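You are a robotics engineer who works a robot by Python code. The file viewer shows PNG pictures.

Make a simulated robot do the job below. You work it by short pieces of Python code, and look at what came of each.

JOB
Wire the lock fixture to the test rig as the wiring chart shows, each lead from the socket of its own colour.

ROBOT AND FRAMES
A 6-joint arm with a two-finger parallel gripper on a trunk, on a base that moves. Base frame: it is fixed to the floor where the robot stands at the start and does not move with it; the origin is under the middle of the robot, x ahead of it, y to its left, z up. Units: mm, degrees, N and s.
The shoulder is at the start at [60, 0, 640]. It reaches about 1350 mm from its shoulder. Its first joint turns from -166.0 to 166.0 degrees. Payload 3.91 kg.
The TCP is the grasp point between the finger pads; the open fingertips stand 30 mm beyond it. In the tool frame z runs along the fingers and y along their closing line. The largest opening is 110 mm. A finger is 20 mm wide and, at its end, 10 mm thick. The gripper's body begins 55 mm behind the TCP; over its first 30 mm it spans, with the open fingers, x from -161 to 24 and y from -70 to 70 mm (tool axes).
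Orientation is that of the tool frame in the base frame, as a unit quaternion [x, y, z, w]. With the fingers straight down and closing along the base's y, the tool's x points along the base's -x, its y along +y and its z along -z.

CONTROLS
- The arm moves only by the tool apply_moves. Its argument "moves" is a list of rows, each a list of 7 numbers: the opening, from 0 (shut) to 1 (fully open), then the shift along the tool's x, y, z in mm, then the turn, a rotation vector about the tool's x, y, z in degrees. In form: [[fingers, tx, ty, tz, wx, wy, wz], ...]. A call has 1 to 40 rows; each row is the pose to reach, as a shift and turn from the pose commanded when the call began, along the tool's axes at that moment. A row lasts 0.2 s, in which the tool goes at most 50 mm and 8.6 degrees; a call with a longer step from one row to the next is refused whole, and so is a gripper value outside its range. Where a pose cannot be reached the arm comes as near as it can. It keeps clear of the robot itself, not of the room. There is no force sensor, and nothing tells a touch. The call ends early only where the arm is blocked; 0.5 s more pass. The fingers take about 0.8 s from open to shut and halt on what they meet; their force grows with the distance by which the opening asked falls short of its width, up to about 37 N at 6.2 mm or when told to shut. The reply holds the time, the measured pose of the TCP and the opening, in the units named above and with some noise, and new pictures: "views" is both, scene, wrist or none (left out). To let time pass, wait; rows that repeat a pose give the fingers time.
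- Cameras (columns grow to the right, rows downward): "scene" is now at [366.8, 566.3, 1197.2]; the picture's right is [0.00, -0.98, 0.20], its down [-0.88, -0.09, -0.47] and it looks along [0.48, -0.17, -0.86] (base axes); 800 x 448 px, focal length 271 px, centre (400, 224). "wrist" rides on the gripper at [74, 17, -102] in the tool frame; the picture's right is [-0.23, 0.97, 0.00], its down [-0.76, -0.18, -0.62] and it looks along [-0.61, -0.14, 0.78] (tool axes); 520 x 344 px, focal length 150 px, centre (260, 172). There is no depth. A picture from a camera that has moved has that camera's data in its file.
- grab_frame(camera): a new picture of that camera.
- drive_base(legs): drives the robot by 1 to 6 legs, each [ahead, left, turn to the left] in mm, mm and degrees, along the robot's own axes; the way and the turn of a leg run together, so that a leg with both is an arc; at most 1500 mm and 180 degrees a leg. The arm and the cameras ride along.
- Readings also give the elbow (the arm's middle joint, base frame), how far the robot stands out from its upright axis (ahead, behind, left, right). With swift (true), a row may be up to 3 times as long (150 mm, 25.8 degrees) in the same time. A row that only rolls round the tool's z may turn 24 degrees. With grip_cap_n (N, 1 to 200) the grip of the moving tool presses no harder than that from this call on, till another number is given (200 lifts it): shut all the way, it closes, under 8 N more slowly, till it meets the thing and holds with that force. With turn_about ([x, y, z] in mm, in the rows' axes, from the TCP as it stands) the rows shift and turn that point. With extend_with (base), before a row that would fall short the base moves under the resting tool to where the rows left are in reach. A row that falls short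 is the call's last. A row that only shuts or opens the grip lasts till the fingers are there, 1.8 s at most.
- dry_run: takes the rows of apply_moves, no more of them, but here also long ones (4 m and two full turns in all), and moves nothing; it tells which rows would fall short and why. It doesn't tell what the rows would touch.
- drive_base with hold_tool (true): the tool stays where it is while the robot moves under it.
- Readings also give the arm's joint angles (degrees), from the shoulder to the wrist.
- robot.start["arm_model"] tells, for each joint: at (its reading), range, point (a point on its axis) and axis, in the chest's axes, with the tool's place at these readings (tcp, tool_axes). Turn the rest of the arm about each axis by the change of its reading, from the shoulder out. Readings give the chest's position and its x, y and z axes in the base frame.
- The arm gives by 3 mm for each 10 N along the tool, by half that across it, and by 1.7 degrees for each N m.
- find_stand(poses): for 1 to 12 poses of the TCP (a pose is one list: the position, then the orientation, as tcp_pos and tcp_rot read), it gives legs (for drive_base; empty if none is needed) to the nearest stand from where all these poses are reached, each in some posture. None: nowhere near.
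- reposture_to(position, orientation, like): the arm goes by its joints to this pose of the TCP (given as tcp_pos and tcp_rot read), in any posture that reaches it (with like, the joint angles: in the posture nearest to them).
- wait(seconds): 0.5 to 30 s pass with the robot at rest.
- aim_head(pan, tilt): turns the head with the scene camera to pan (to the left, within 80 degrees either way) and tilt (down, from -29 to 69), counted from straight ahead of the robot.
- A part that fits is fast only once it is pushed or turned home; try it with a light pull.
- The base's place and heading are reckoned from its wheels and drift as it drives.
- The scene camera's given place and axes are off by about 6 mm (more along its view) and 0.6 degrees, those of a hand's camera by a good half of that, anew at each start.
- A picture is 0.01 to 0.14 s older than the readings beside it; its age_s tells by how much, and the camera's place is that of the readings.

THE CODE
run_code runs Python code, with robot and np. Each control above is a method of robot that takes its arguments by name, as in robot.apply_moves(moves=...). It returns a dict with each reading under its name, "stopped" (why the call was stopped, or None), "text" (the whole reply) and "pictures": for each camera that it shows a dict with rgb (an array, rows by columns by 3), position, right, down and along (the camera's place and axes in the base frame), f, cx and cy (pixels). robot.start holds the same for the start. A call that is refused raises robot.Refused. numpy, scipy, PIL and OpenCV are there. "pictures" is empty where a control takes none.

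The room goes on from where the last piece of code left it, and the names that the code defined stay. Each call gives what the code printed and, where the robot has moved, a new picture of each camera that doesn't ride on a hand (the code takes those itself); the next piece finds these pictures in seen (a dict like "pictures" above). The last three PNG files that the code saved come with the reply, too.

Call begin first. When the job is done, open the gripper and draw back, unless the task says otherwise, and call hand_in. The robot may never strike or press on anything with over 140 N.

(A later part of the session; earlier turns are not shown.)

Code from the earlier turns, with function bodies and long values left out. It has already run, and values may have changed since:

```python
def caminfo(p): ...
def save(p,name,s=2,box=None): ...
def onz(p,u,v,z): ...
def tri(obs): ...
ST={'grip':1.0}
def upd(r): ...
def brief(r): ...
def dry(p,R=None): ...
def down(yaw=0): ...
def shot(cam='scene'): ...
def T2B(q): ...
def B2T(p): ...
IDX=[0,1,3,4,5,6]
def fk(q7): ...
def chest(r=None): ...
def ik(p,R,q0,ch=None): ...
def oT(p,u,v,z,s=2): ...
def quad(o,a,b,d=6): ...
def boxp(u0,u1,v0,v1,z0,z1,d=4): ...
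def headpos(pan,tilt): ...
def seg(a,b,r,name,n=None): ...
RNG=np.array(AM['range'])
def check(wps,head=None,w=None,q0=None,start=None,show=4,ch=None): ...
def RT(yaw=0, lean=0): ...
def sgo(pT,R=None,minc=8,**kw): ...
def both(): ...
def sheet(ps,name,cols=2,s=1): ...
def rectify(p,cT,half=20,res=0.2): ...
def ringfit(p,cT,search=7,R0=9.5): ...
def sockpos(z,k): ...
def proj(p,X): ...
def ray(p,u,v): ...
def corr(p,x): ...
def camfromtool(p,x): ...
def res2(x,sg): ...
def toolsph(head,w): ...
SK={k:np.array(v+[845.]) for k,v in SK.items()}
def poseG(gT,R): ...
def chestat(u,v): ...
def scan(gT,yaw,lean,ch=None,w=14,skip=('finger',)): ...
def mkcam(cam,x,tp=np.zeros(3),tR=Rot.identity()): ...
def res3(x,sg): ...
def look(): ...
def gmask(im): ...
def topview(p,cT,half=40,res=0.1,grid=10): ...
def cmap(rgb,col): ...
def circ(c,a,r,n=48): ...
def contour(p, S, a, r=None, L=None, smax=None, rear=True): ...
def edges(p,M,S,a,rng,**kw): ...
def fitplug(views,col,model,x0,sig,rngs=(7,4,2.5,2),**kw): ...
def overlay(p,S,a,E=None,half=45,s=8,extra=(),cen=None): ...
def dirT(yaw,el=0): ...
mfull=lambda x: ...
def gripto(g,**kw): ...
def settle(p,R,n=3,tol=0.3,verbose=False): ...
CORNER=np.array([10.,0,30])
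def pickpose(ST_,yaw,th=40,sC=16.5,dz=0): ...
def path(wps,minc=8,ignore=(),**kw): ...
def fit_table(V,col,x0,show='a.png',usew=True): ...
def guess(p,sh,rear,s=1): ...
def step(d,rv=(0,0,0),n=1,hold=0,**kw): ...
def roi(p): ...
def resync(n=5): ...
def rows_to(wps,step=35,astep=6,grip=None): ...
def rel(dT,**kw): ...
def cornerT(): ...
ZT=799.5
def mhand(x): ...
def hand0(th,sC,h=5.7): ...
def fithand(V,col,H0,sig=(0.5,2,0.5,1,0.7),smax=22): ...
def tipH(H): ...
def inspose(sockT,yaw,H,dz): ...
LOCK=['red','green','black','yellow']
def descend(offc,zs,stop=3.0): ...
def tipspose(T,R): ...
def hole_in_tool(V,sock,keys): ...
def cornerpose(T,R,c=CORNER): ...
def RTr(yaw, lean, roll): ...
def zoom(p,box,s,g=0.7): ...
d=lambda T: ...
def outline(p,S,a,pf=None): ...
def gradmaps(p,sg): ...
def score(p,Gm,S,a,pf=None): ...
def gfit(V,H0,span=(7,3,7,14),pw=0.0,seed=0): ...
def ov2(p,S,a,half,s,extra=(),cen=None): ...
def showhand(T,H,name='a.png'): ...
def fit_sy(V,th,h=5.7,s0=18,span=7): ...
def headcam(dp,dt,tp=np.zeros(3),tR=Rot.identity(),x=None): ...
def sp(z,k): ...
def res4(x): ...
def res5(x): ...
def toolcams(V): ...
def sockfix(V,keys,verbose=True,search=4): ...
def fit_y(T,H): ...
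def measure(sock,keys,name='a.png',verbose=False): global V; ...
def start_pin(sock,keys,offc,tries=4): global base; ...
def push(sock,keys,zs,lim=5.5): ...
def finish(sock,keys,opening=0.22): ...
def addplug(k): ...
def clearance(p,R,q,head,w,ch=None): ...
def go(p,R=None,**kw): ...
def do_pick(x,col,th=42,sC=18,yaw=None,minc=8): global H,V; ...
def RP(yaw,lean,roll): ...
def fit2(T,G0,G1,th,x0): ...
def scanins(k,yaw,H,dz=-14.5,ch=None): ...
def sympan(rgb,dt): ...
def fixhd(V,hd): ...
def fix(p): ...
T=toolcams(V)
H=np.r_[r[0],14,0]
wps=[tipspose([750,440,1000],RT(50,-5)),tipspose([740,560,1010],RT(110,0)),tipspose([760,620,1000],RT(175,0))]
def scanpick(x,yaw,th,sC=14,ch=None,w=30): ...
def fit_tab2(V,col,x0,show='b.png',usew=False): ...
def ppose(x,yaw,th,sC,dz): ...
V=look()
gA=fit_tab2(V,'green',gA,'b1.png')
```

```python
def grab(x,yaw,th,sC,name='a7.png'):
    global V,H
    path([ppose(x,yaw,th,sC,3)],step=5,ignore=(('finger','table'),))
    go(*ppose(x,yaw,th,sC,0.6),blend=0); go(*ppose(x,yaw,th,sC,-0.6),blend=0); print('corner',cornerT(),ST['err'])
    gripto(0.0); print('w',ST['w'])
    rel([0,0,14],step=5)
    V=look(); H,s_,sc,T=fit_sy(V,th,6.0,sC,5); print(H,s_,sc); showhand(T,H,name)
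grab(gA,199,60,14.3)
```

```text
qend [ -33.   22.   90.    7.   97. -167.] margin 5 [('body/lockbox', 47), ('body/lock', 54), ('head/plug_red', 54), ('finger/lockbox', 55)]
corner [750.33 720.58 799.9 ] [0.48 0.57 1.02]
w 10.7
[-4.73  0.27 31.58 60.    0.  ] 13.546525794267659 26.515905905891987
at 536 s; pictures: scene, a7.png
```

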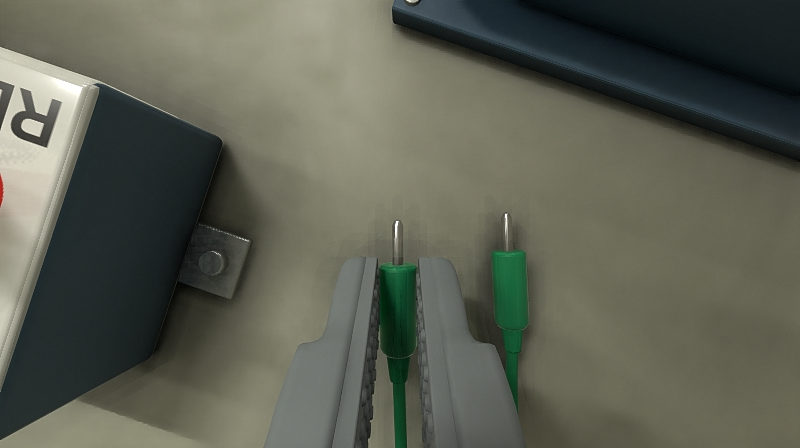

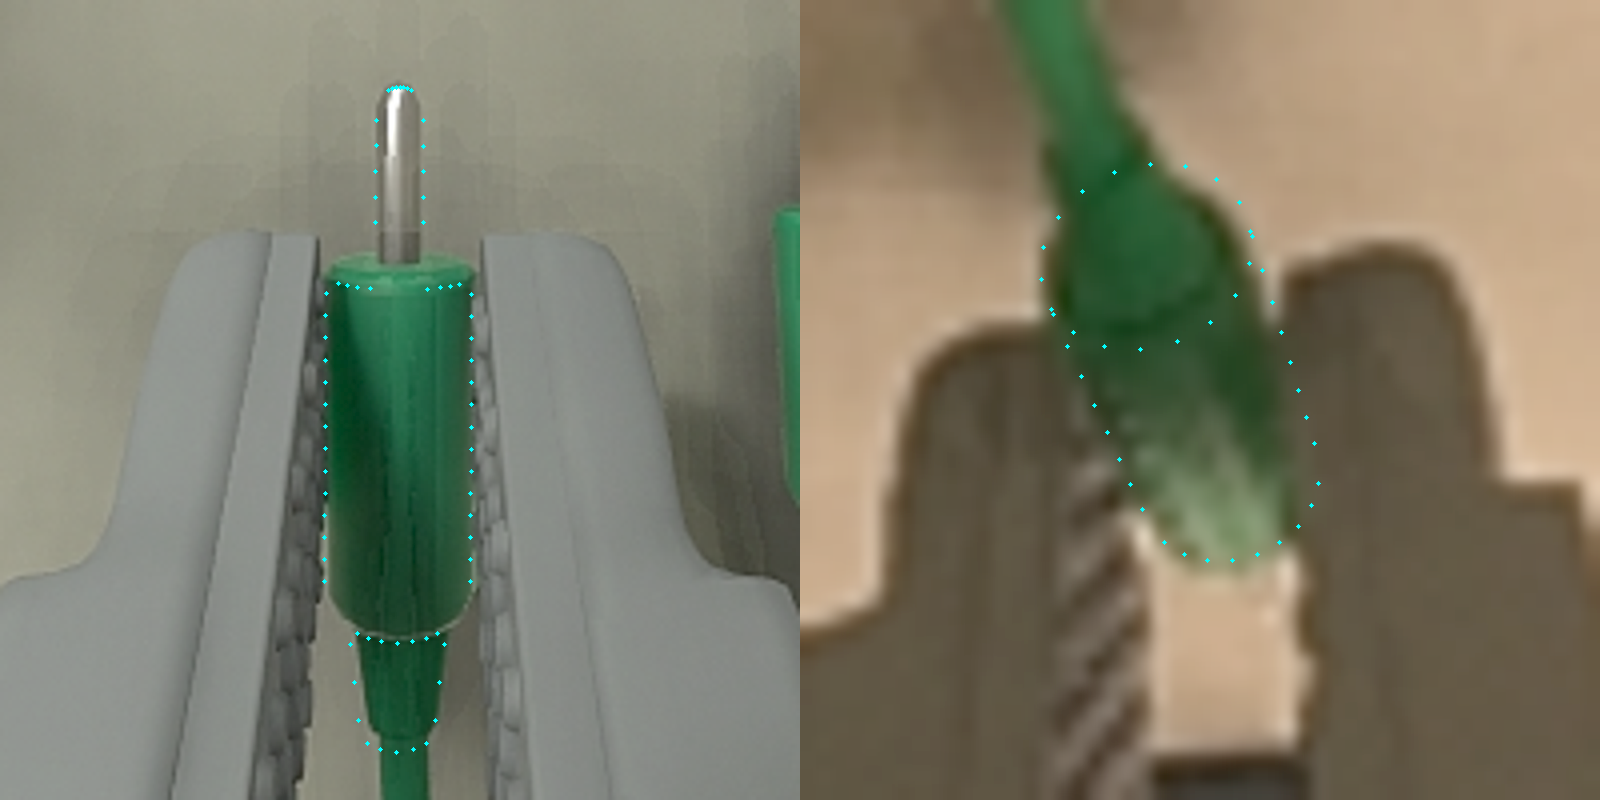

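```python
wps=[tipspose([730,700,860],RT(195,20)),tipspose([700,650,885],RT(187,8)),tipspose([685,590,880],RT(180,0)),tipspose([692,585,850],RT(180,0))]
path(wps,step=15)
V=look(); save(V[1],'w.png',2); print(sockfix(V,LOCK,False))
```

```text
qend [ -27.   -1.  111.   -0.   69. -153.] margin 7 [('finger/lockbox', 18), ('finger/table', 37), ('finger/plug_red', 38), ('fore/chart', 38)]
(array([-0.07, -0.  , -0.84,  0.03,  0.02,  0.  ]), (1, 4))
at 543 s; pictures: scene, w.png
```

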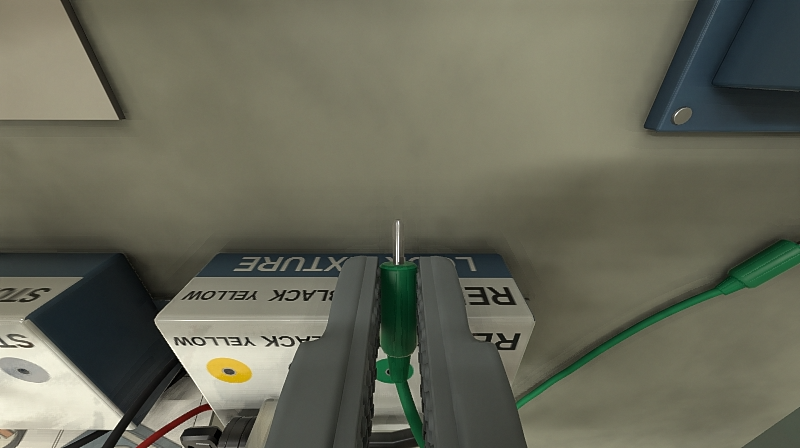

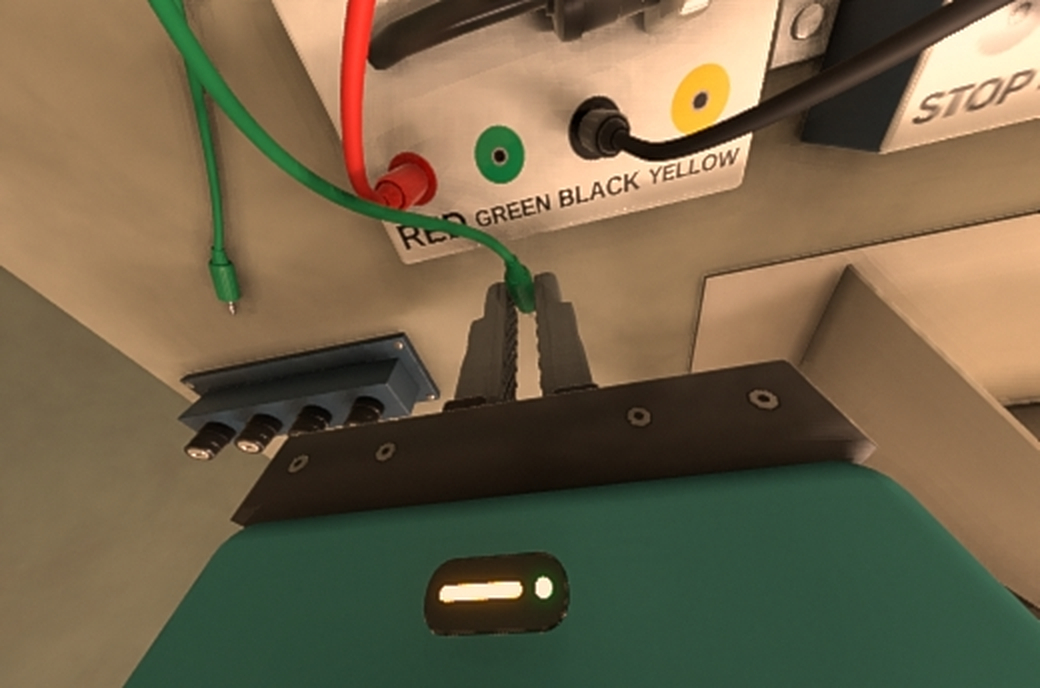

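```python
def pivot(v,pts=((695.5,842.5),(698.5,837.5),(701,834),(703.5,831),(705.5,829),(707.2,828)),cap=6,name='a8.png'):
    global V
    go(*tipspose([pts[0][0],v,pts[0][1]],RT(180,0)),step=4,blend=0)
    gripto(0.0,grip_cap_n=cap); ims=[]
    for u,z in pts[1:]:
        go(*tipspose([u,v,z],RT(180,0)),step=2,blend=0)
        V=look(); print(u,z,ST['err'],ST['w']); ims.append(zoom(V[0],(350,200,450,420),3))
        if np.linalg.norm(ST['err'])>6: break
    sheet(ims,name,cols=len(ims))
pivot(585)
```

```text
698.5 837.5 [-0.04 -0.57  2.2 ] 11.3
701 834 [-0.61  0.29  1.9 ] 11.2
703.5 831 [-1.32 -0.65  0.7 ] 11.6
705.5 829 [-1.12 -0.04  0.5 ] 11.4
707.2 828 [-2.09 -0.64  1.  ] 11.4
at 552 s; pictures: scene, a8.png
```

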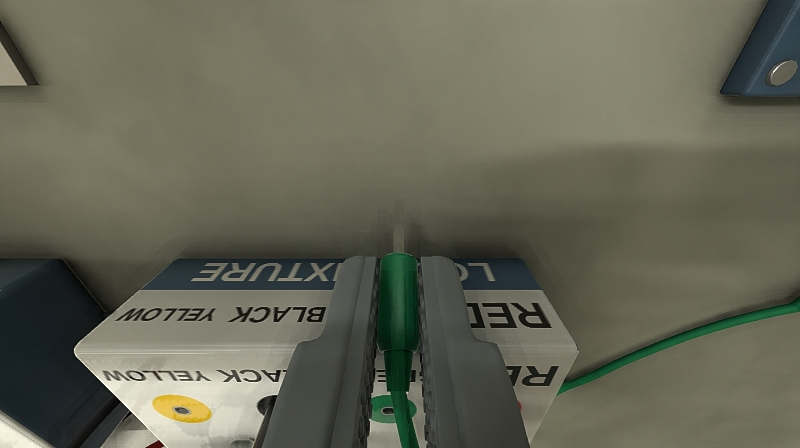

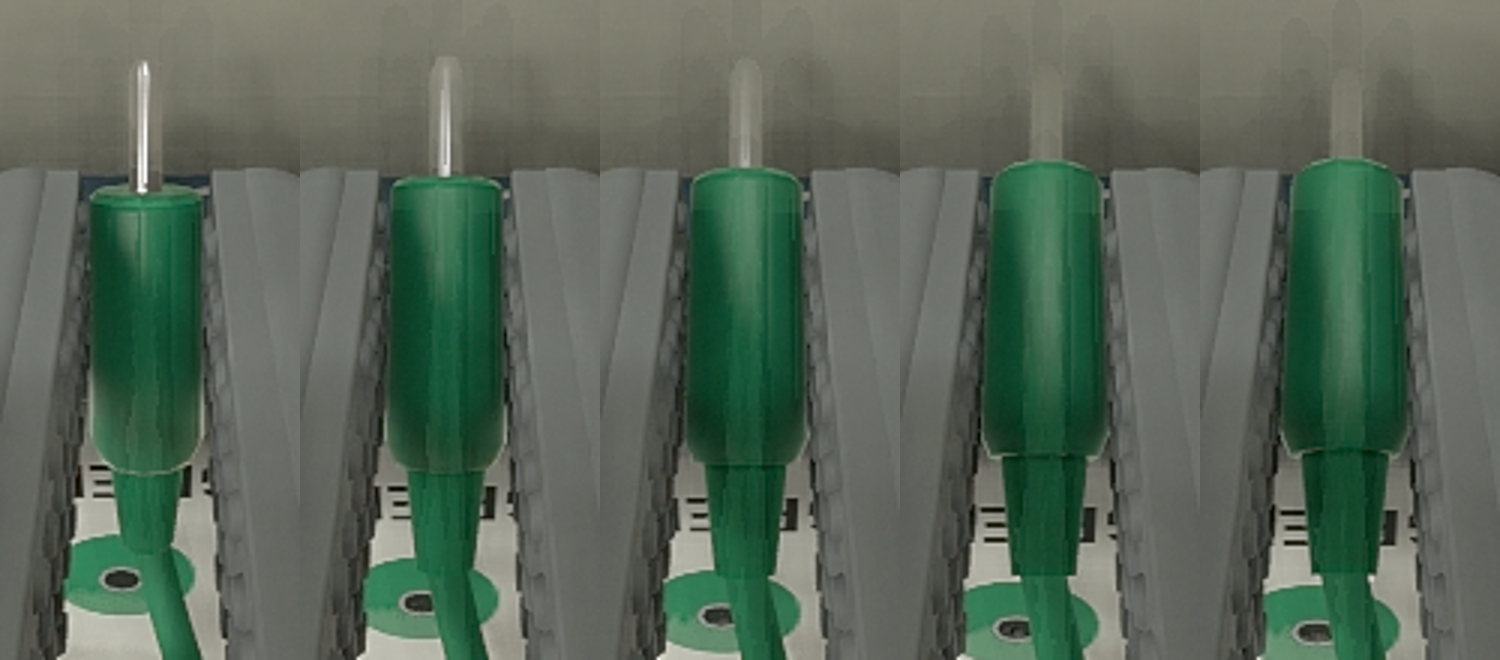

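```python
gripto(0.0,grip_cap_n=200); print(ST['w'])
go(*tipspose([698,585,836],RT(180,0)),step=4,blend=0)
go(*tipspose([698,583,890],RT(180,0)),step=10,blend=0)
path([tipspose([745,581,895],RT(178,-12))],step=10)
def fitH(ths,x0=(-1,0,37.5),name='a3.png'):
    global V,H,T
    V=look(); T=toolcams(V); G0=gradmaps(T[0],0.9); G1=gradmaps(T[1],0.7); res=[]
    for th in ths:
        r=fit2(T,G0,G1,th,x0); print(th,r[0],'%.1f %.1f %.1f'%r[1:],tipH(np.r_[r[0],th,0])); res.append((r[1],th,r[0]))
    b=max(res,key=lambda x:x[0]); H=np.r_[b[2],b[1],0]; showhand(T,H,name); print('H',H)
fitH(range(12,32,2))
```

```text
10.4
qend [ -26.   -1.  108.   -6.   63. -149.] margin 21 [('finger/plug_black', 22), ('finger/plug_red', 23), ('finger/lock', 32), ('finger/lockbox', 46)]
12 [-0.76  0.08 39.22] 44.3 26.9 17.4 [-3.8   0.08 53.51]
14 [-1.3   0.2  38.25] 44.6 28.0 16.7 [-4.83  0.2  52.41]
16 [-1.83  0.11 37.86] 44.9 28.6 16.3 [-5.86  0.11 51.9 ]
18 [-2.53  0.18 37.22] 45.1 29.2 15.9 [-7.05  0.18 51.1 ]
20 [-3.26  0.16 36.55] 46.4 29.8 16.6 [-8.26  0.16 50.27]
22 [-4.28  0.13 35.15] 49.9 31.7 18.3 [-9.75  0.13 48.68]
24 [-4.67  0.18 34.85] 55.7 34.1 21.6 [-10.61   0.18  48.19]
26 [-4.98  0.11 34.41] 58.4 34.7 23.7 [-11.38   0.11  47.53]
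28 [-5.61  0.15 34.22] 56.3 32.4 23.9 [-12.46   0.15  47.11]
30 [-6.    0.13 33.93] 55.0 30.9 24.0 [-13.3    0.13  46.57]
H [-4.98  0.11 34.41 26.    0.  ]
at 559 s; pictures: scene, a3.png
```

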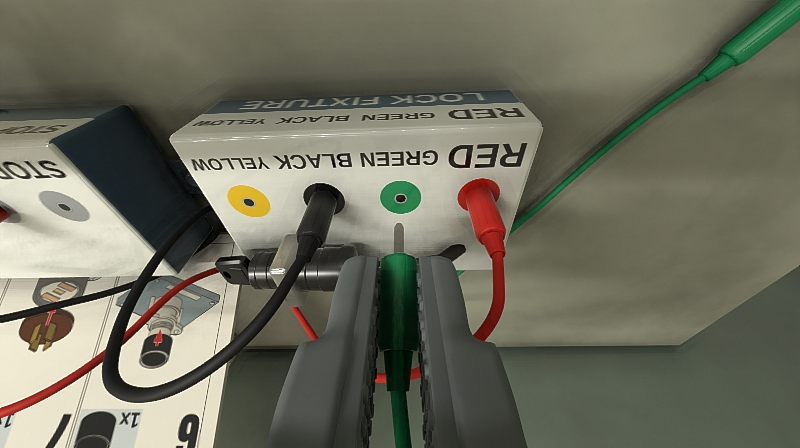

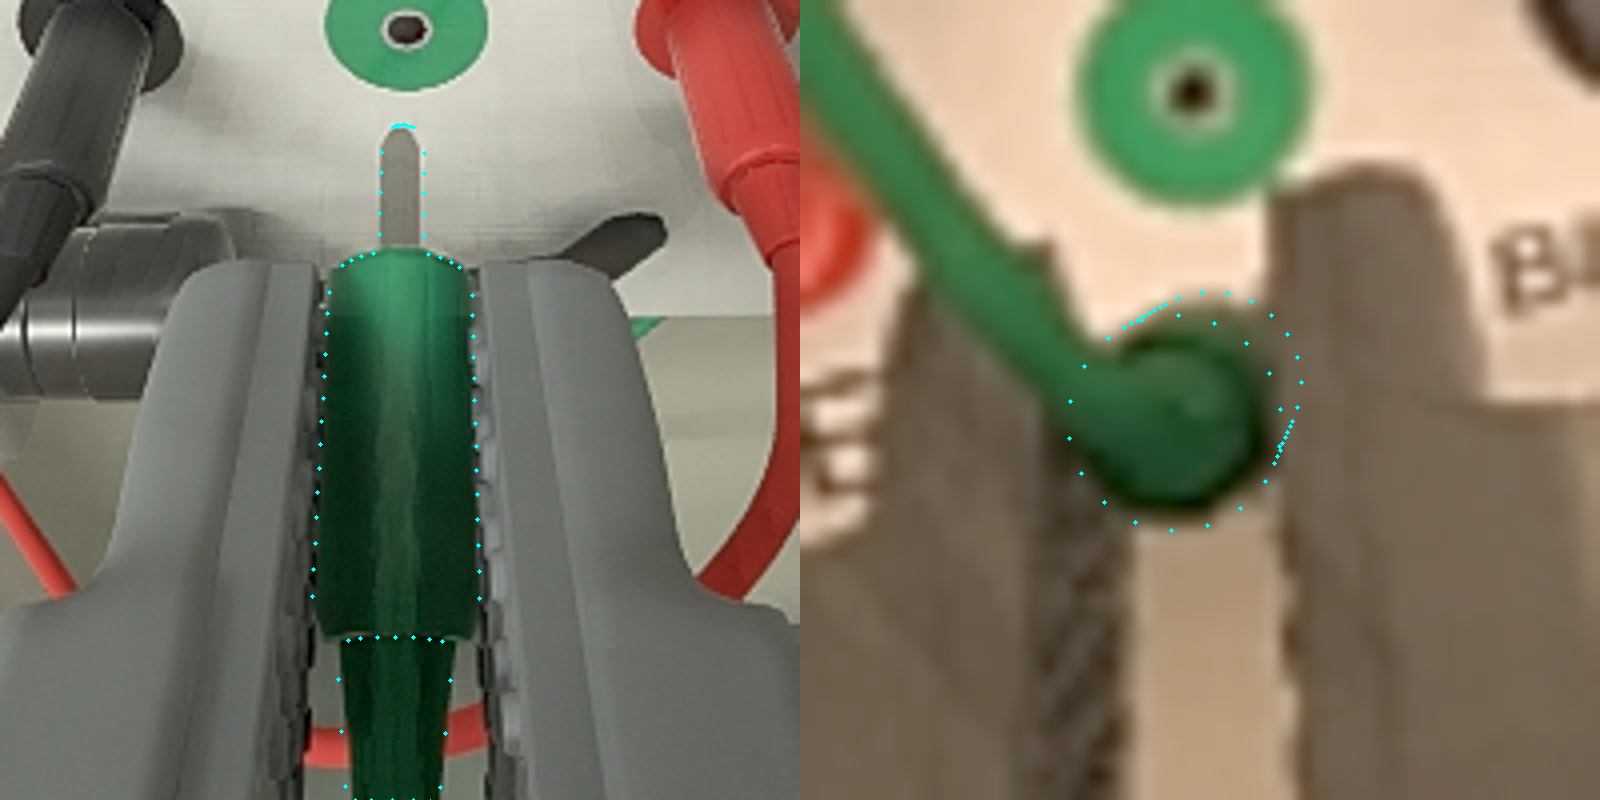

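```python
for yaw in (165,172,180): scanins('green',yaw,H)
path([inspose(SK['green'],175,H,22),inspose(SK['green'],175,H,8)],step=6)
off,offc=measure('green',LOCK,'a4.png')
ok=start_pin('green',LOCK,offc); print(ok)
```

```text
green 165 q[-31, -2, 116, -24, 51, -121] m31 body/plug_red 49 fore/chart 50 head/lockbox 54 head/blue 55
green 172 q[-30, -3, 116, -22, 48, -130] m31 fore/chart 42 body/plug_red 51 body/plug_black 54 head/lockbox 58
green 180 q[-29, -4, 117, -18, 45, -141] m30 fore/chart 32 body/plug_red 53 body/plug_black 53 wrist/chart 61
qend [ -29.   -4.  115.  -19.   49. -135.] margin 29 [('finger/plug_red', 14), ('finger/plug_black', 15), ('finger/lock', 18), ('finger/lockbox', 25)]
tip-hole [-0.47 -0.13  7.54] cmd [-0.42 -0.14  7.77] axis [-0.  0. -1.] rings (4, 2) y -0.35 hd [-0.41 -0.01]
tip-hole [0.43 0.43 1.5 ] cmd [0.22 0.59 1.6 ] axis [-0.  0. -1.] rings (4, 2) y -0.30 hd [-0.43 -0.04]
err [-0.63  0.2   1.52] tip-hole [ 0.3   0.28 -3.03] cmd [ 0.52  0.21 -3.56] axis [ 0.  0. -1.] rings (4, 2) y -0.35 hd [-0.42 -0.03]
True
at 564 s; pictures: scene, a4.png, a.png
```

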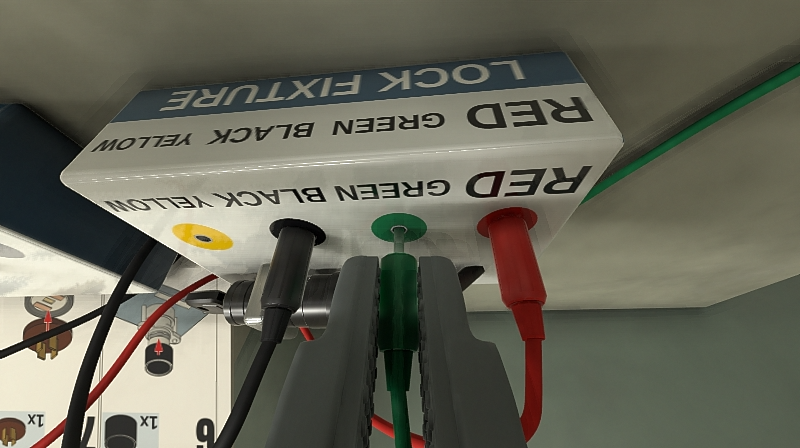

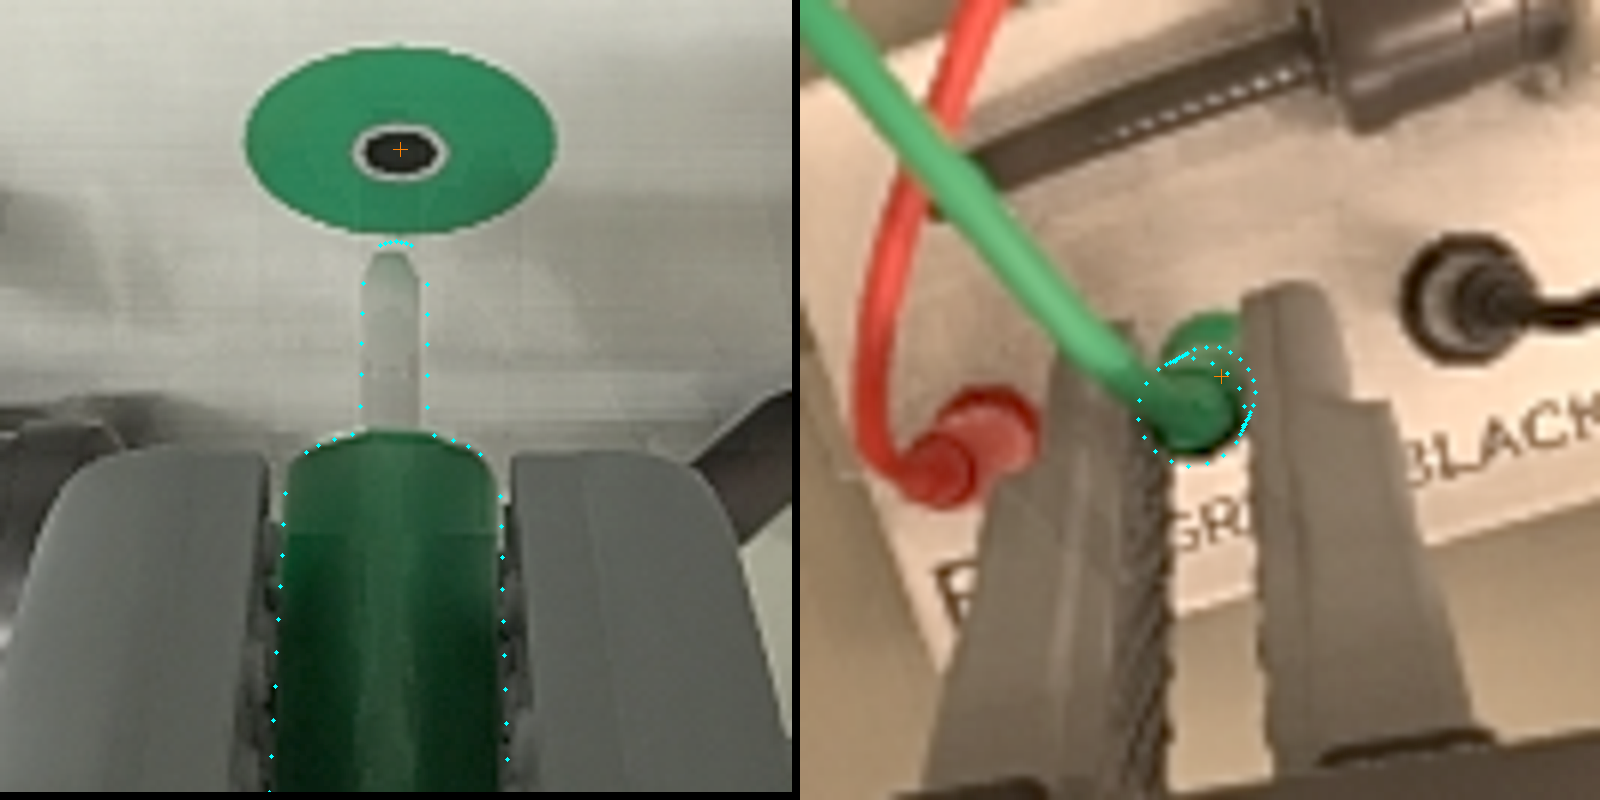

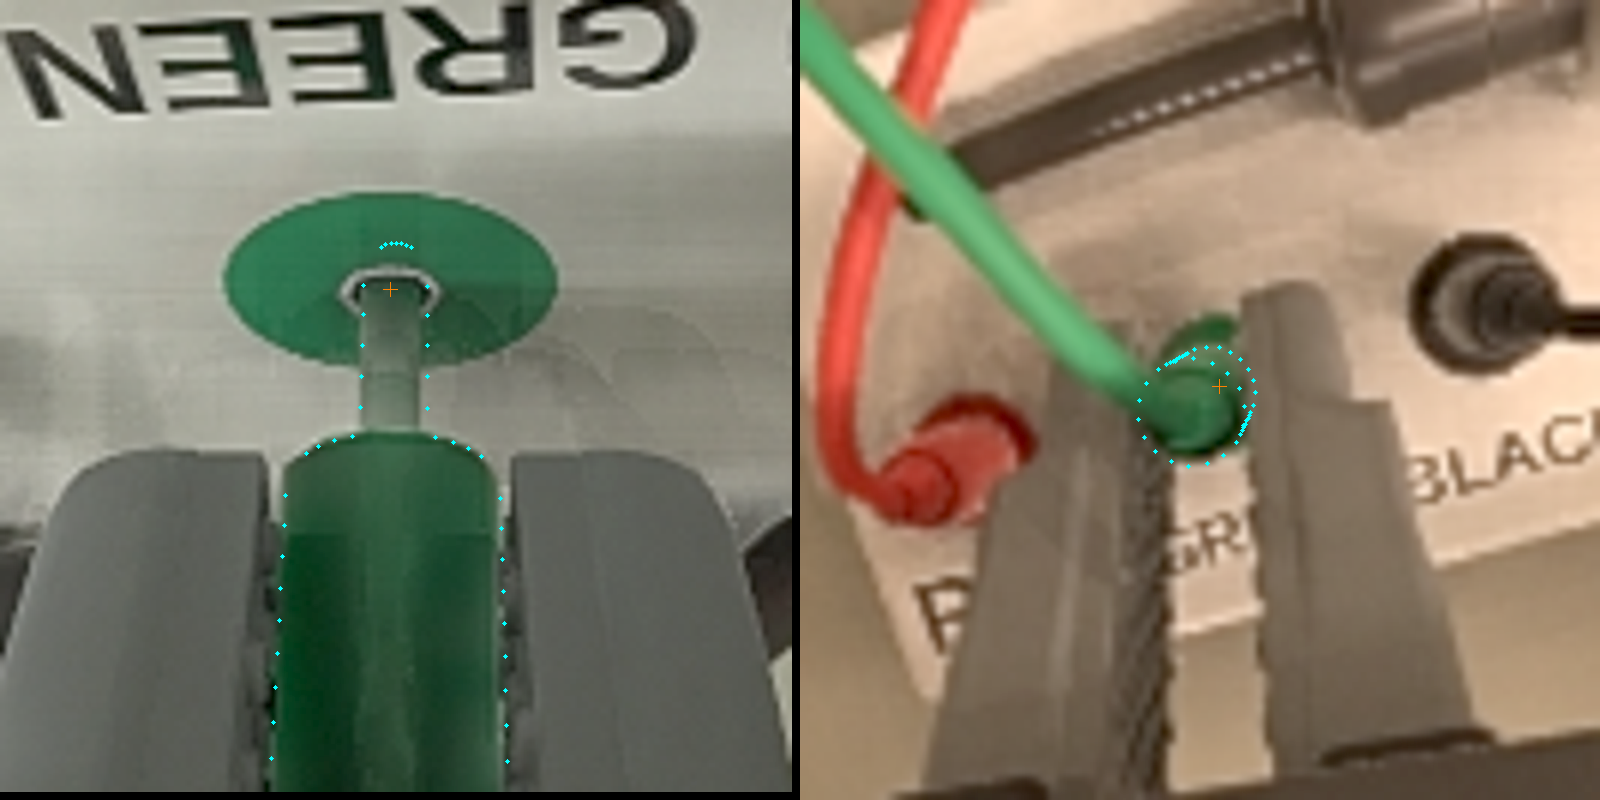

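```python
push('green',LOCK,(-8,-13,-17,-19.5,-21))
```

```text
z -8 err [0.73 1.33 1.02] tip-hole [ 0.4   0.32 -7.26] cmd [ 0.14 -0.14 -7.62] axis [-0.  0. -1.] rings (4, 1) y -0.35 hd [-0.45 -0.06]
z -13 err [-0.61  0.3   3.12] tip-hole [ 0.33  0.36 -9.9 ] cmd [  0.55   0.25 -10.89] axis [ 0.  0. -1.] rings (4, 1) y -0.30 hd [-0.45 -0.02]
z -17 err [ 0.38 -0.54  3.12] tip-hole [  0.33   0.45 -14.03] cmd [  0.2    0.67 -15.12] axis [ 0.    0.01 -1.  ] rings (3, 1) y -0.35 hd [-0.47 -0.05]
z -19.5 err [ 0.26 -0.72  4.22] tip-hole [  0.37   0.45 -14.59] cmd [  0.28   0.7  -16.06] axis [ 0.    0.01 -1.  ] rings (3, 1) y -0.35 hd [-0.46 -0.04]
z -21 err [ 0.15 -0.81  5.72] tip-hole [  0.41   0.49 -14.61] cmd [  0.36   0.77 -16.61] axis [ 0.    0.01 -1.  ] rings (3, 1) y -0.40 hd [-0.45 -0.04]
at 571 s; pictures: scene, a.png
```

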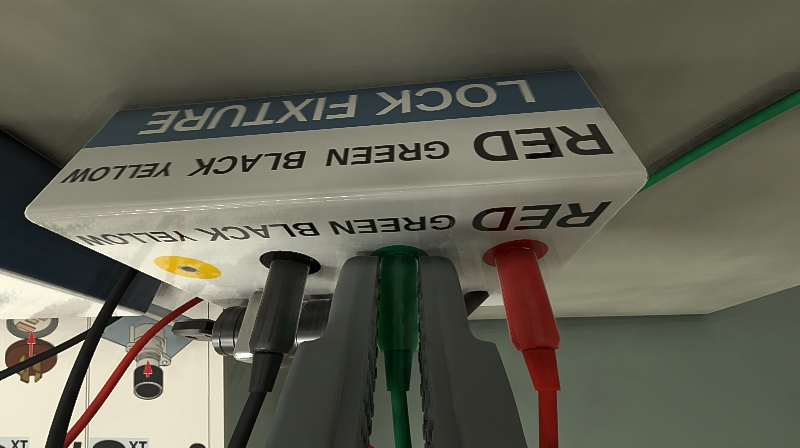

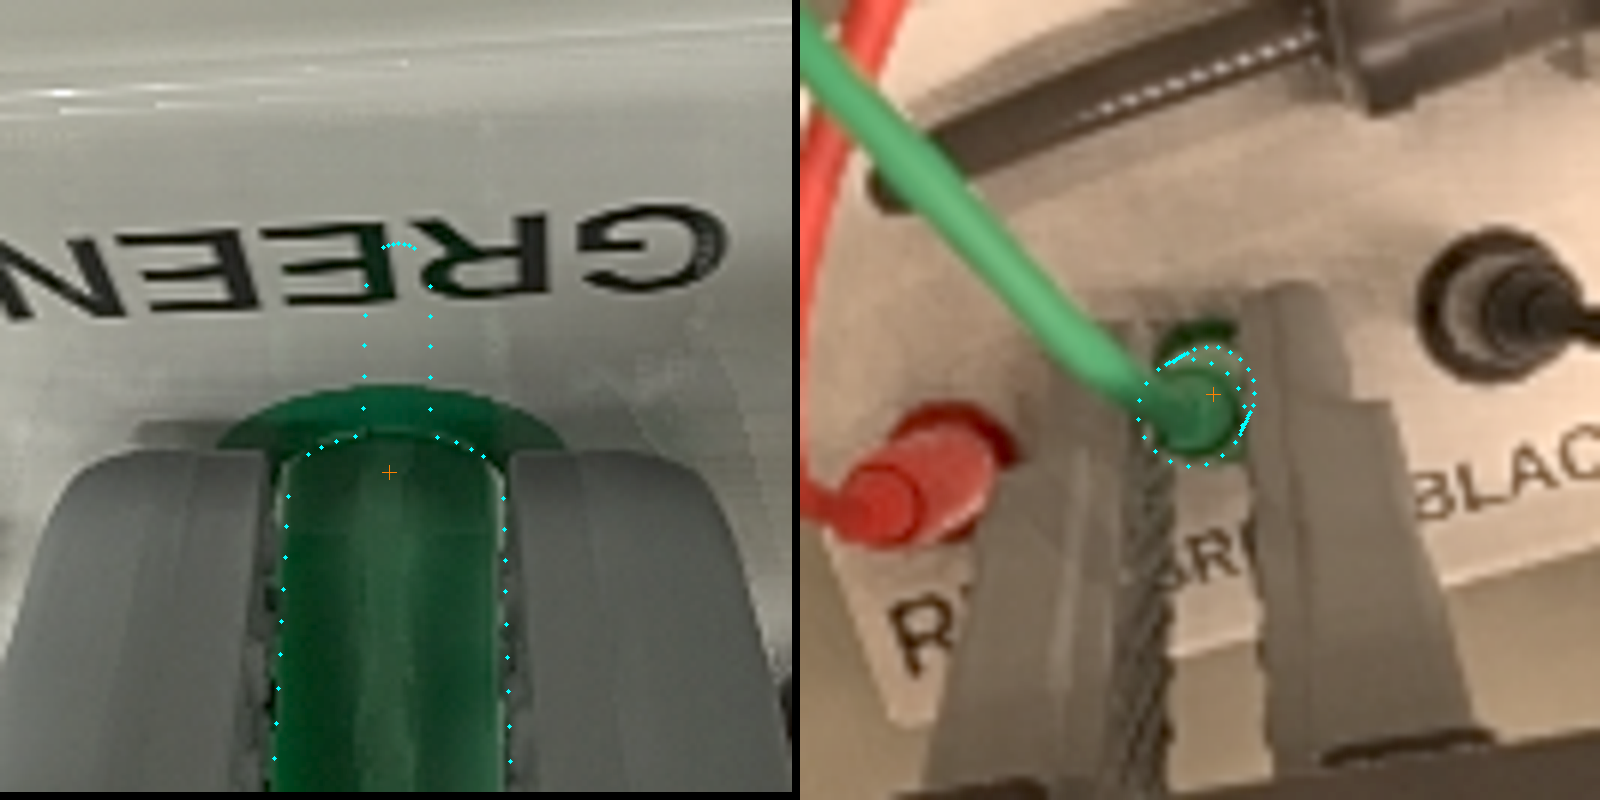

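```python
finish('green',LOCK,0.18)
go(ST['cp']+ST['cR'].apply([0,0,-25])+[0,0,8],step=6,blend=0)
V=look(); save(V[0],'s.png',3,(200,100,600,400))
rel([-30,0,50],step=12); addplug('green')
path([tipspose([720,640,990],RT(170,0)),tipspose([770,720,990],RT(160,0))],step=25)
V=look(); save(V[1],'w.png',2)
```

```text
pull [ 0.47 -0.65 -2.18] tip-hole [  0.3    0.43 -14.68] cmd [  0.17   0.65 -13.92] axis [-0.  0. -1.] rings (3, 2) y -0.50 hd [-0.4  -0.01]
press [ 0.15 -0.81  3.22] tip-hole [  0.31   0.46 -14.54] cmd [  0.26   0.74 -15.67] axis [ 0.01  0.01 -1.  ] rings (3, 1) y -0.35 hd [-0.47 -0.05]
qend [ -34.   11.   83.   -0.   86. -126.] margin 29 [('body/chart', 65), ('finger/plug_red', 70), ('finger/plug_green', 71), ('finger/plug_black', 78)]
at 582 s; pictures: scene, s.png, w.png
```

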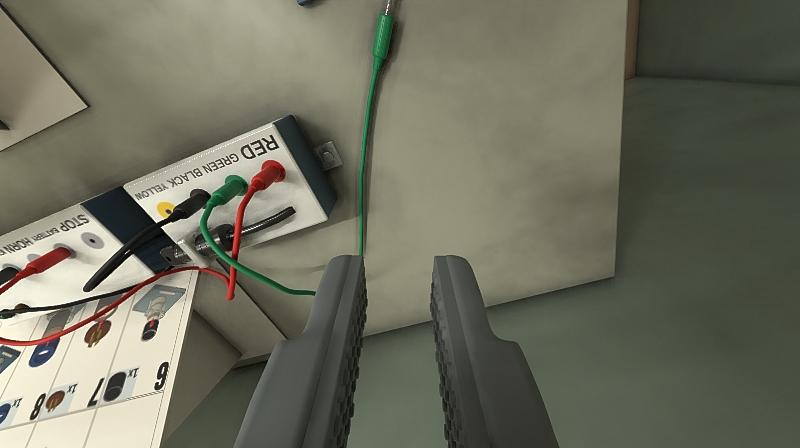

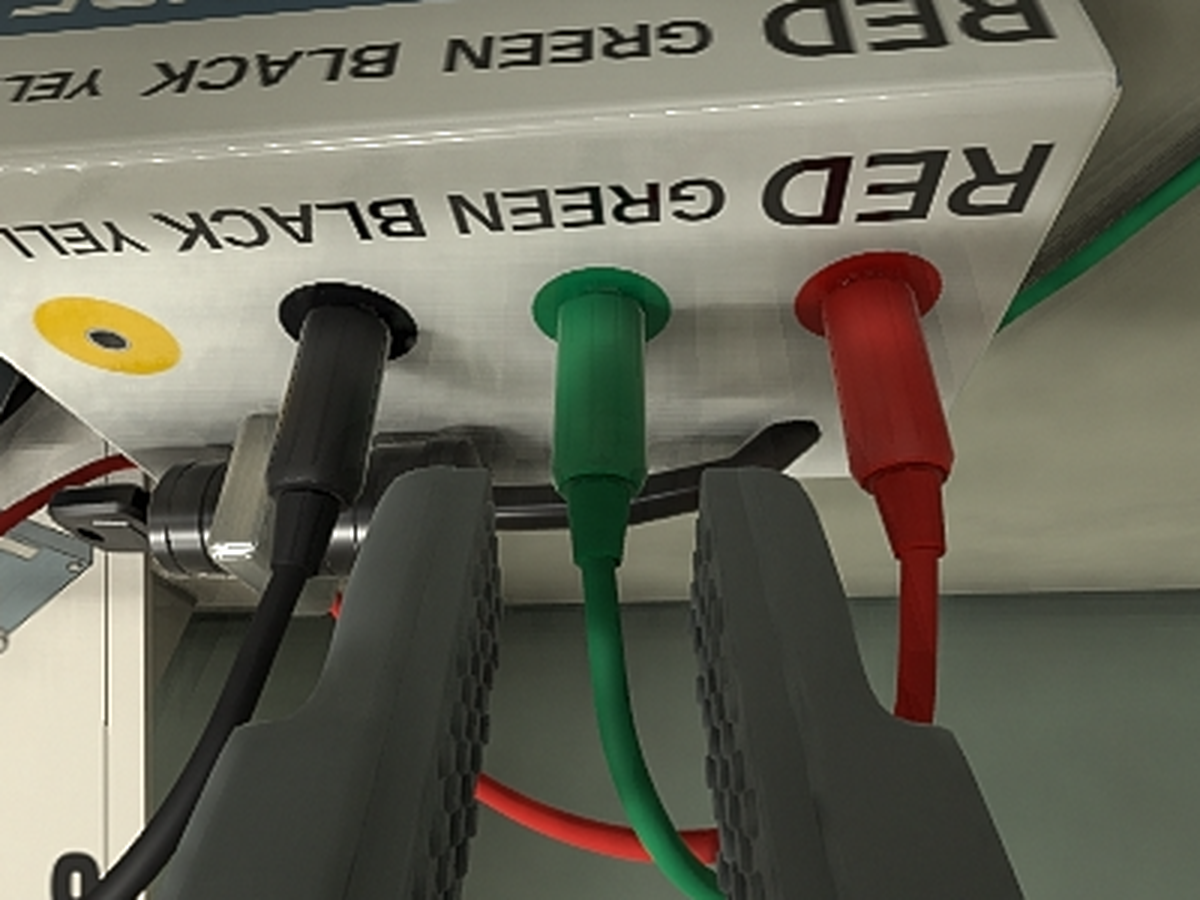

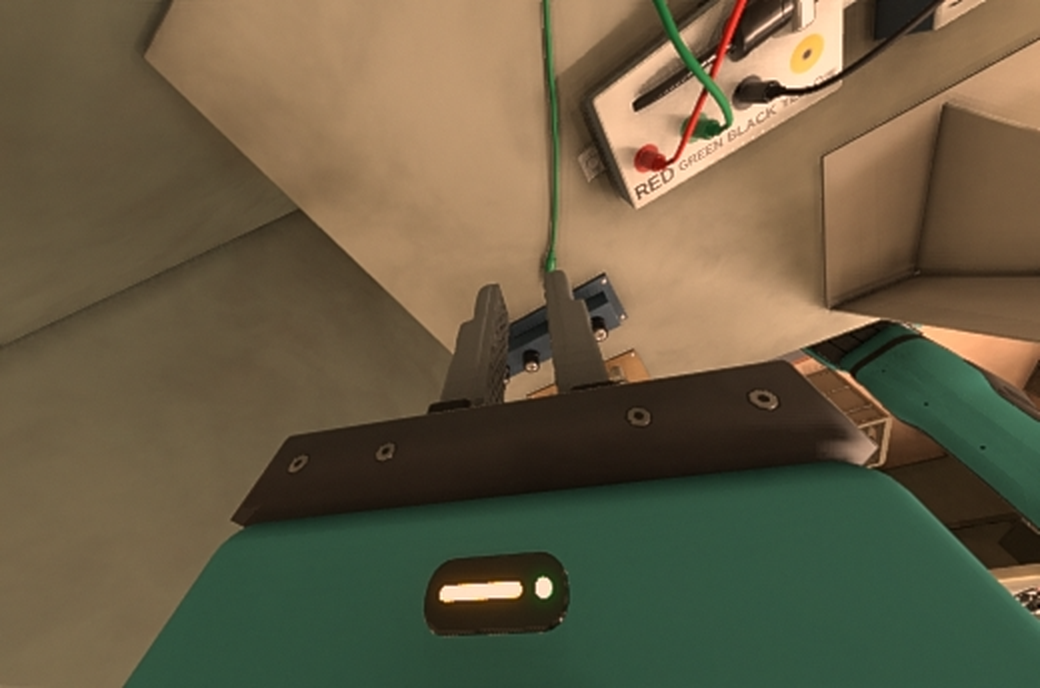

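```python
g0=guess(V[0],(386,15),(380,53),1); print(g0)
gB=fit_tab2(V,'green',g0,'b1.png')
for th in (42,48,54,60): scanpick(gB,gB[2],th)
for th in (42,48,54,60): scanpick(gB,gB[2]-15,th)
```

```text
[np.float64(680.3071349354564), np.float64(739.1358950071781), np.float64(147.22569265808636)]
plug [680.   739.13 145.05 796.69] 34 34 0.09
on table [681.13 739.19 805.2 ] 145.0468160093078
145.0468160093078 42 q[-25, 17, 103, 40, 89, -131] m26 wcam/lockbox -18 wcam/lock -18 body/plug_red -13 body/lockbox 3
145.0468160093078 48 q[-27, 15, 103, 36, 86, -129] m29 wcam/lock -18 wcam/lockbox -7 body/plug_red -5 body/lockbox 11
145.0468160093078 54 q[-28, 14, 103, 32, 82, -127] m33 wcam/lock -11 body/plug_red 6 wcam/lockbox 7 wcam/plug_red 11
145.0468160093078 60 q[-30, 13, 104, 27, 79, -124] m36 wcam/lock 3 wcam/plug_red 6 finger/blue 10 body/plug_red 19
130.0468160093078 42 q[-24, 13, 108, 46, 80, -123] m35 wcam/lockbox -18 wcam/lock -18 wcam/plug_green -8 body/plug_red -8
130.0468160093078 48 q[-25, 12, 107, 42, 77, -120] m38 wcam/lock -18 wcam/plug_green -8 wcam/lockbox -7 wcam/plug_red -5
130.0468160093078 54 q[-27, 11, 107, 36, 74, -117] m40 wcam/lock -10 wcam/plug_red -9 wcam/plug_green -5 wcam/lockbox 7
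130.0468160093078 60 q[-29, 10, 107, 31, 72, -113] m40 wcam/plug_red -13 wcam/plug_green 0 wcam/lock 5 finger/blue 9
at 582 s; pictures: b1.png
```

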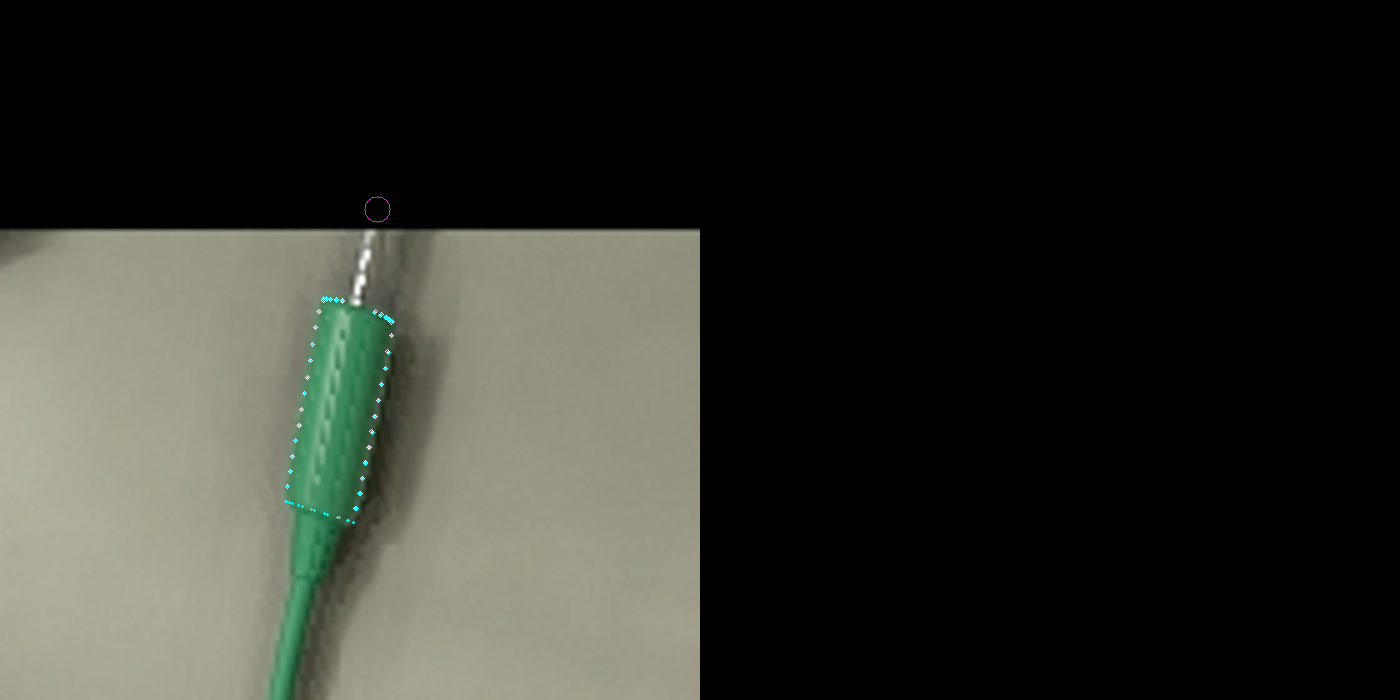

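```python
for yaw in (158,166,174):
    for th in (48,54,60): scanpick(gB,yaw,th,w=28)
for th,Hs in ((10,[-0.5,0,38.5,10,0]),(20,[-3,0,36,20,0])):
    print('theta',th)
    for yaw in (-90,-70,-55,-40,40,55,70): scanins('EARTH',yaw,np.array(Hs))
```

```text
158 48 q[-28, 18, 99, 31, 92, -137] m23 wcam/lockbox -3 body/plug_red 9 wcam/lock 13 body/lockbox 14
158 54 q[-29, 16, 100, 27, 88, -135] m27 wcam/lockbox 8 wcam/lock 12 body/plug_red 13 finger/blue 15
158 60 q[-31, 14, 101, 24, 84, -134] m31 finger/blue 14 wcam/lock 19 body/plug_red 21 head/blue 22
166 48 q[-29, 19, 98, 27, 96, -142] m19 wcam/lockbox 13 body/lockbox 18 finger/blue 19 body/plug_red 23
166 54 q[-30, 17, 98, 24, 91, -141] m24 finger/blue 17 wcam/lockbox 19 body/plug_red 24 body/lockbox 24
166 60 q[-31, 15, 100, 21, 87, -140] m28 finger/blue 16 head/blue 23 body/plug_red 28 wcam/lockbox 29
174 48 q[-30, 20, 96, 24, 99, -147] m16 finger/blue 21 body/lockbox 24 body/plug_red 31 wcam/lockbox 32
174 54 q[-31, 18, 97, 21, 94, -146] m21 finger/blue 19 body/lockbox 29 body/plug_red 32 head/blue 34
174 60 q[-32, 16, 98, 18, 90, -145] m25 finger/blue 18 head/blue 25 body/lockbox 34 body/plug_red 34
theta 10
EARTH -90 q[10, -1, 111, 10, 71, 77] m36 fore/chart 15 head/lamps 58 head/tray 61 head/rig 62
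EARTH -70 q[9, 1, 109, 9, 75, 58] m38 fore/chart 20 head/lamps 51 head/ign 53 head/tray 58
EARTH -55 q[9, 2, 109, 7, 77, 44] m38 fore/chart 23 head/ign 39 head/lamps 49 head/rig 58
EARTH -40 q[8, 2, 108, 5, 78, 31] m37 fore/chart 26 head/ign 29 head/lamps 49 headpivot/ign 53
EARTH 40 q[3, 2, 108, -7, 77, -41] m38 fore/chart 26 head/ign 29 head/plug_BATTERY 46 head/plug_IGNITION 51
EARTH 55 q[2, 1, 109, -9, 75, -54] m38 fore/chart 23 head/plug_BATTERY 31 head/ign 39 head/plug_IGNITION 46
EARTH 70 q[2, 0, 110, -10, 73, -68] m37 fore/chart 20 head/plug_BATTERY 25 body/chart 41 head/plug_IGNITION 42
theta 20
EARTH -90 q[14, 1, 111, 20, 74, 70] m36 fore/chart 8 head/tray 43 head/rig 50 head/lamps 50
EARTH -70 q[12, 3, 108, 17, 80, 53] m35 fore/chart 17 head/lamps 40 head/tray 41 head/ign 42
EARTH -55 q[11, 4, 107, 14, 84, 41] m31 fore/chart 22 head/ign 25 head/lamps 37 head/rig 42
EARTH -40 q[10, 6, 105, 10, 86, 28] m29 head/ign 9 fore/chart 27 headpivot/ign 27 head/lamps 36
EARTH 40 q[0, 5, 106, -13, 85, -37] m30 head/ign 9 fore/chart 27 headpivot/ign 27 head/plug_BATTERY 40
EARTH 55 q[-1, 3, 108, -16, 81, -50] m34 head/plug_BATTERY 18 fore/chart 22 head/ign 25 head/rig 41
EARTH 70 q[-2, 2, 110, -19, 77, -62] m37 head/plug_BATTERY 6 fore/chart 16 body/chart 29 head/plug_IGNITION 40
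at 582 s; pictures: none, as the robot has not moved
```

```python
gripto(0.3)
path([tipspose([720,740,960],RT(171,10)),ppose(gB,171,58,14.5,70),ppose(gB,171,52,14.5,16)],step=20)
V=look(); gB=fit_tab2(V,'green',gB,'b1.png'); save(V[1],'w.png',2)
```

```text
qend [ -31.   18.   96.   23.   96. -144.] margin 18 [('finger/table', 18), ('finger/blue', 28), ('body/plug_red', 30), ('wcam/lockbox', 37)]
plug [681.09 740.77 145.66 805.08] 34 34 0.1
on table [681.09 740.77 805.2 ] 145.6605651412079
at 587 s; pictures: scene, b1.png, w.png
```

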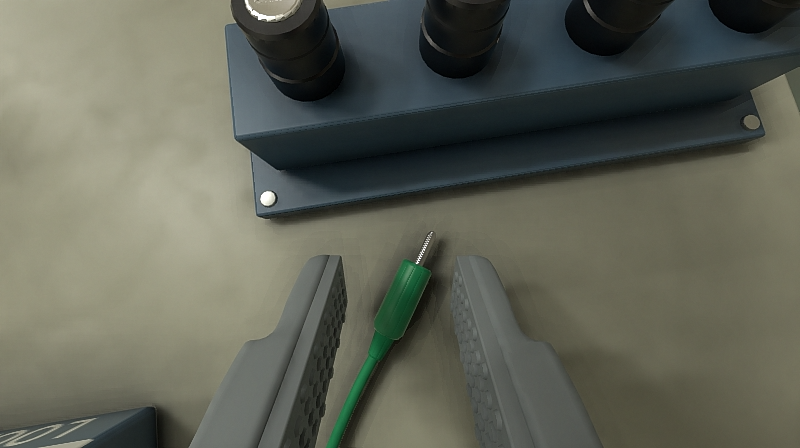

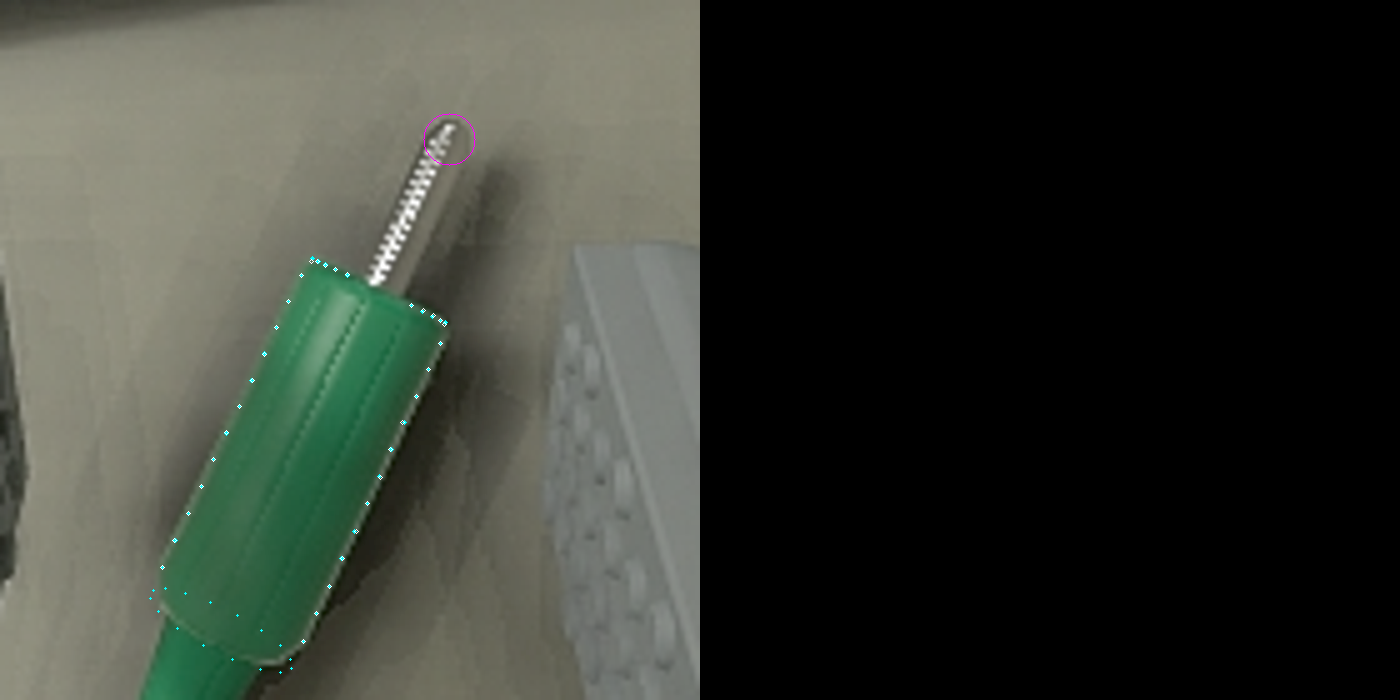

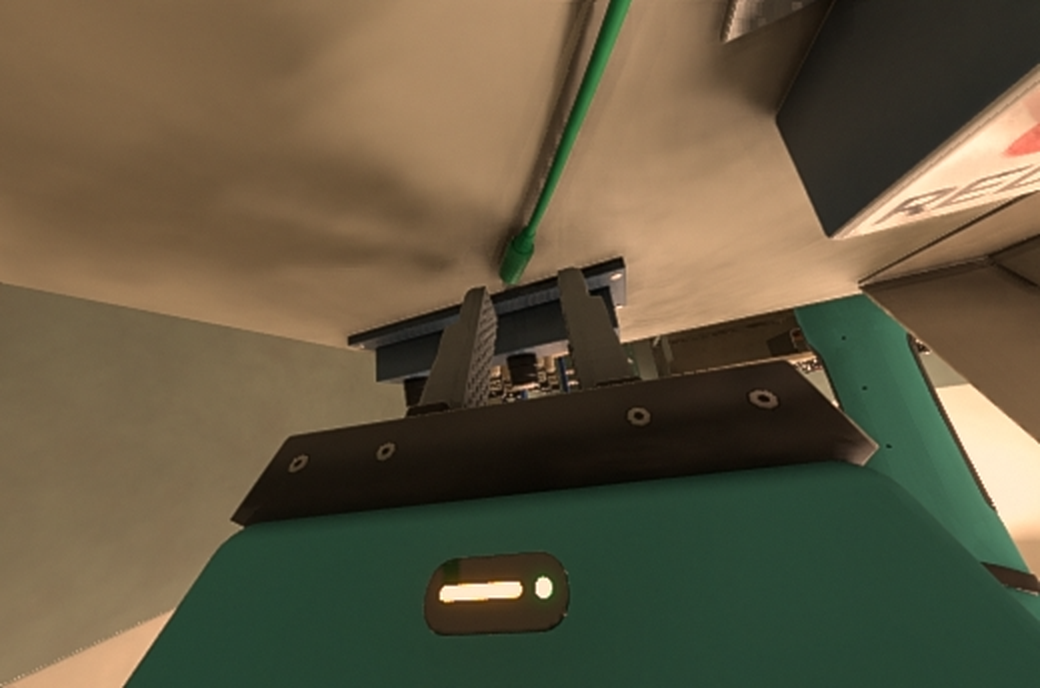

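```python
grab(gB,169,52,14.5)
```

```text
qend [ -30.   18.   97.   24.   94. -143.] margin 21 [('finger/blue', 20), ('wcam/lockbox', 26), ('body/lockbox', 28), ('body/plug_red', 29)]
corner [692.39 732.68 799.64] [-0.57  0.14  0.7 ]
w 10.8
[-3.09  0.25 32.62 52.    0.  ] 11.929553414555267 27.630143349697434
at 591 s; pictures: scene, a7.png
```

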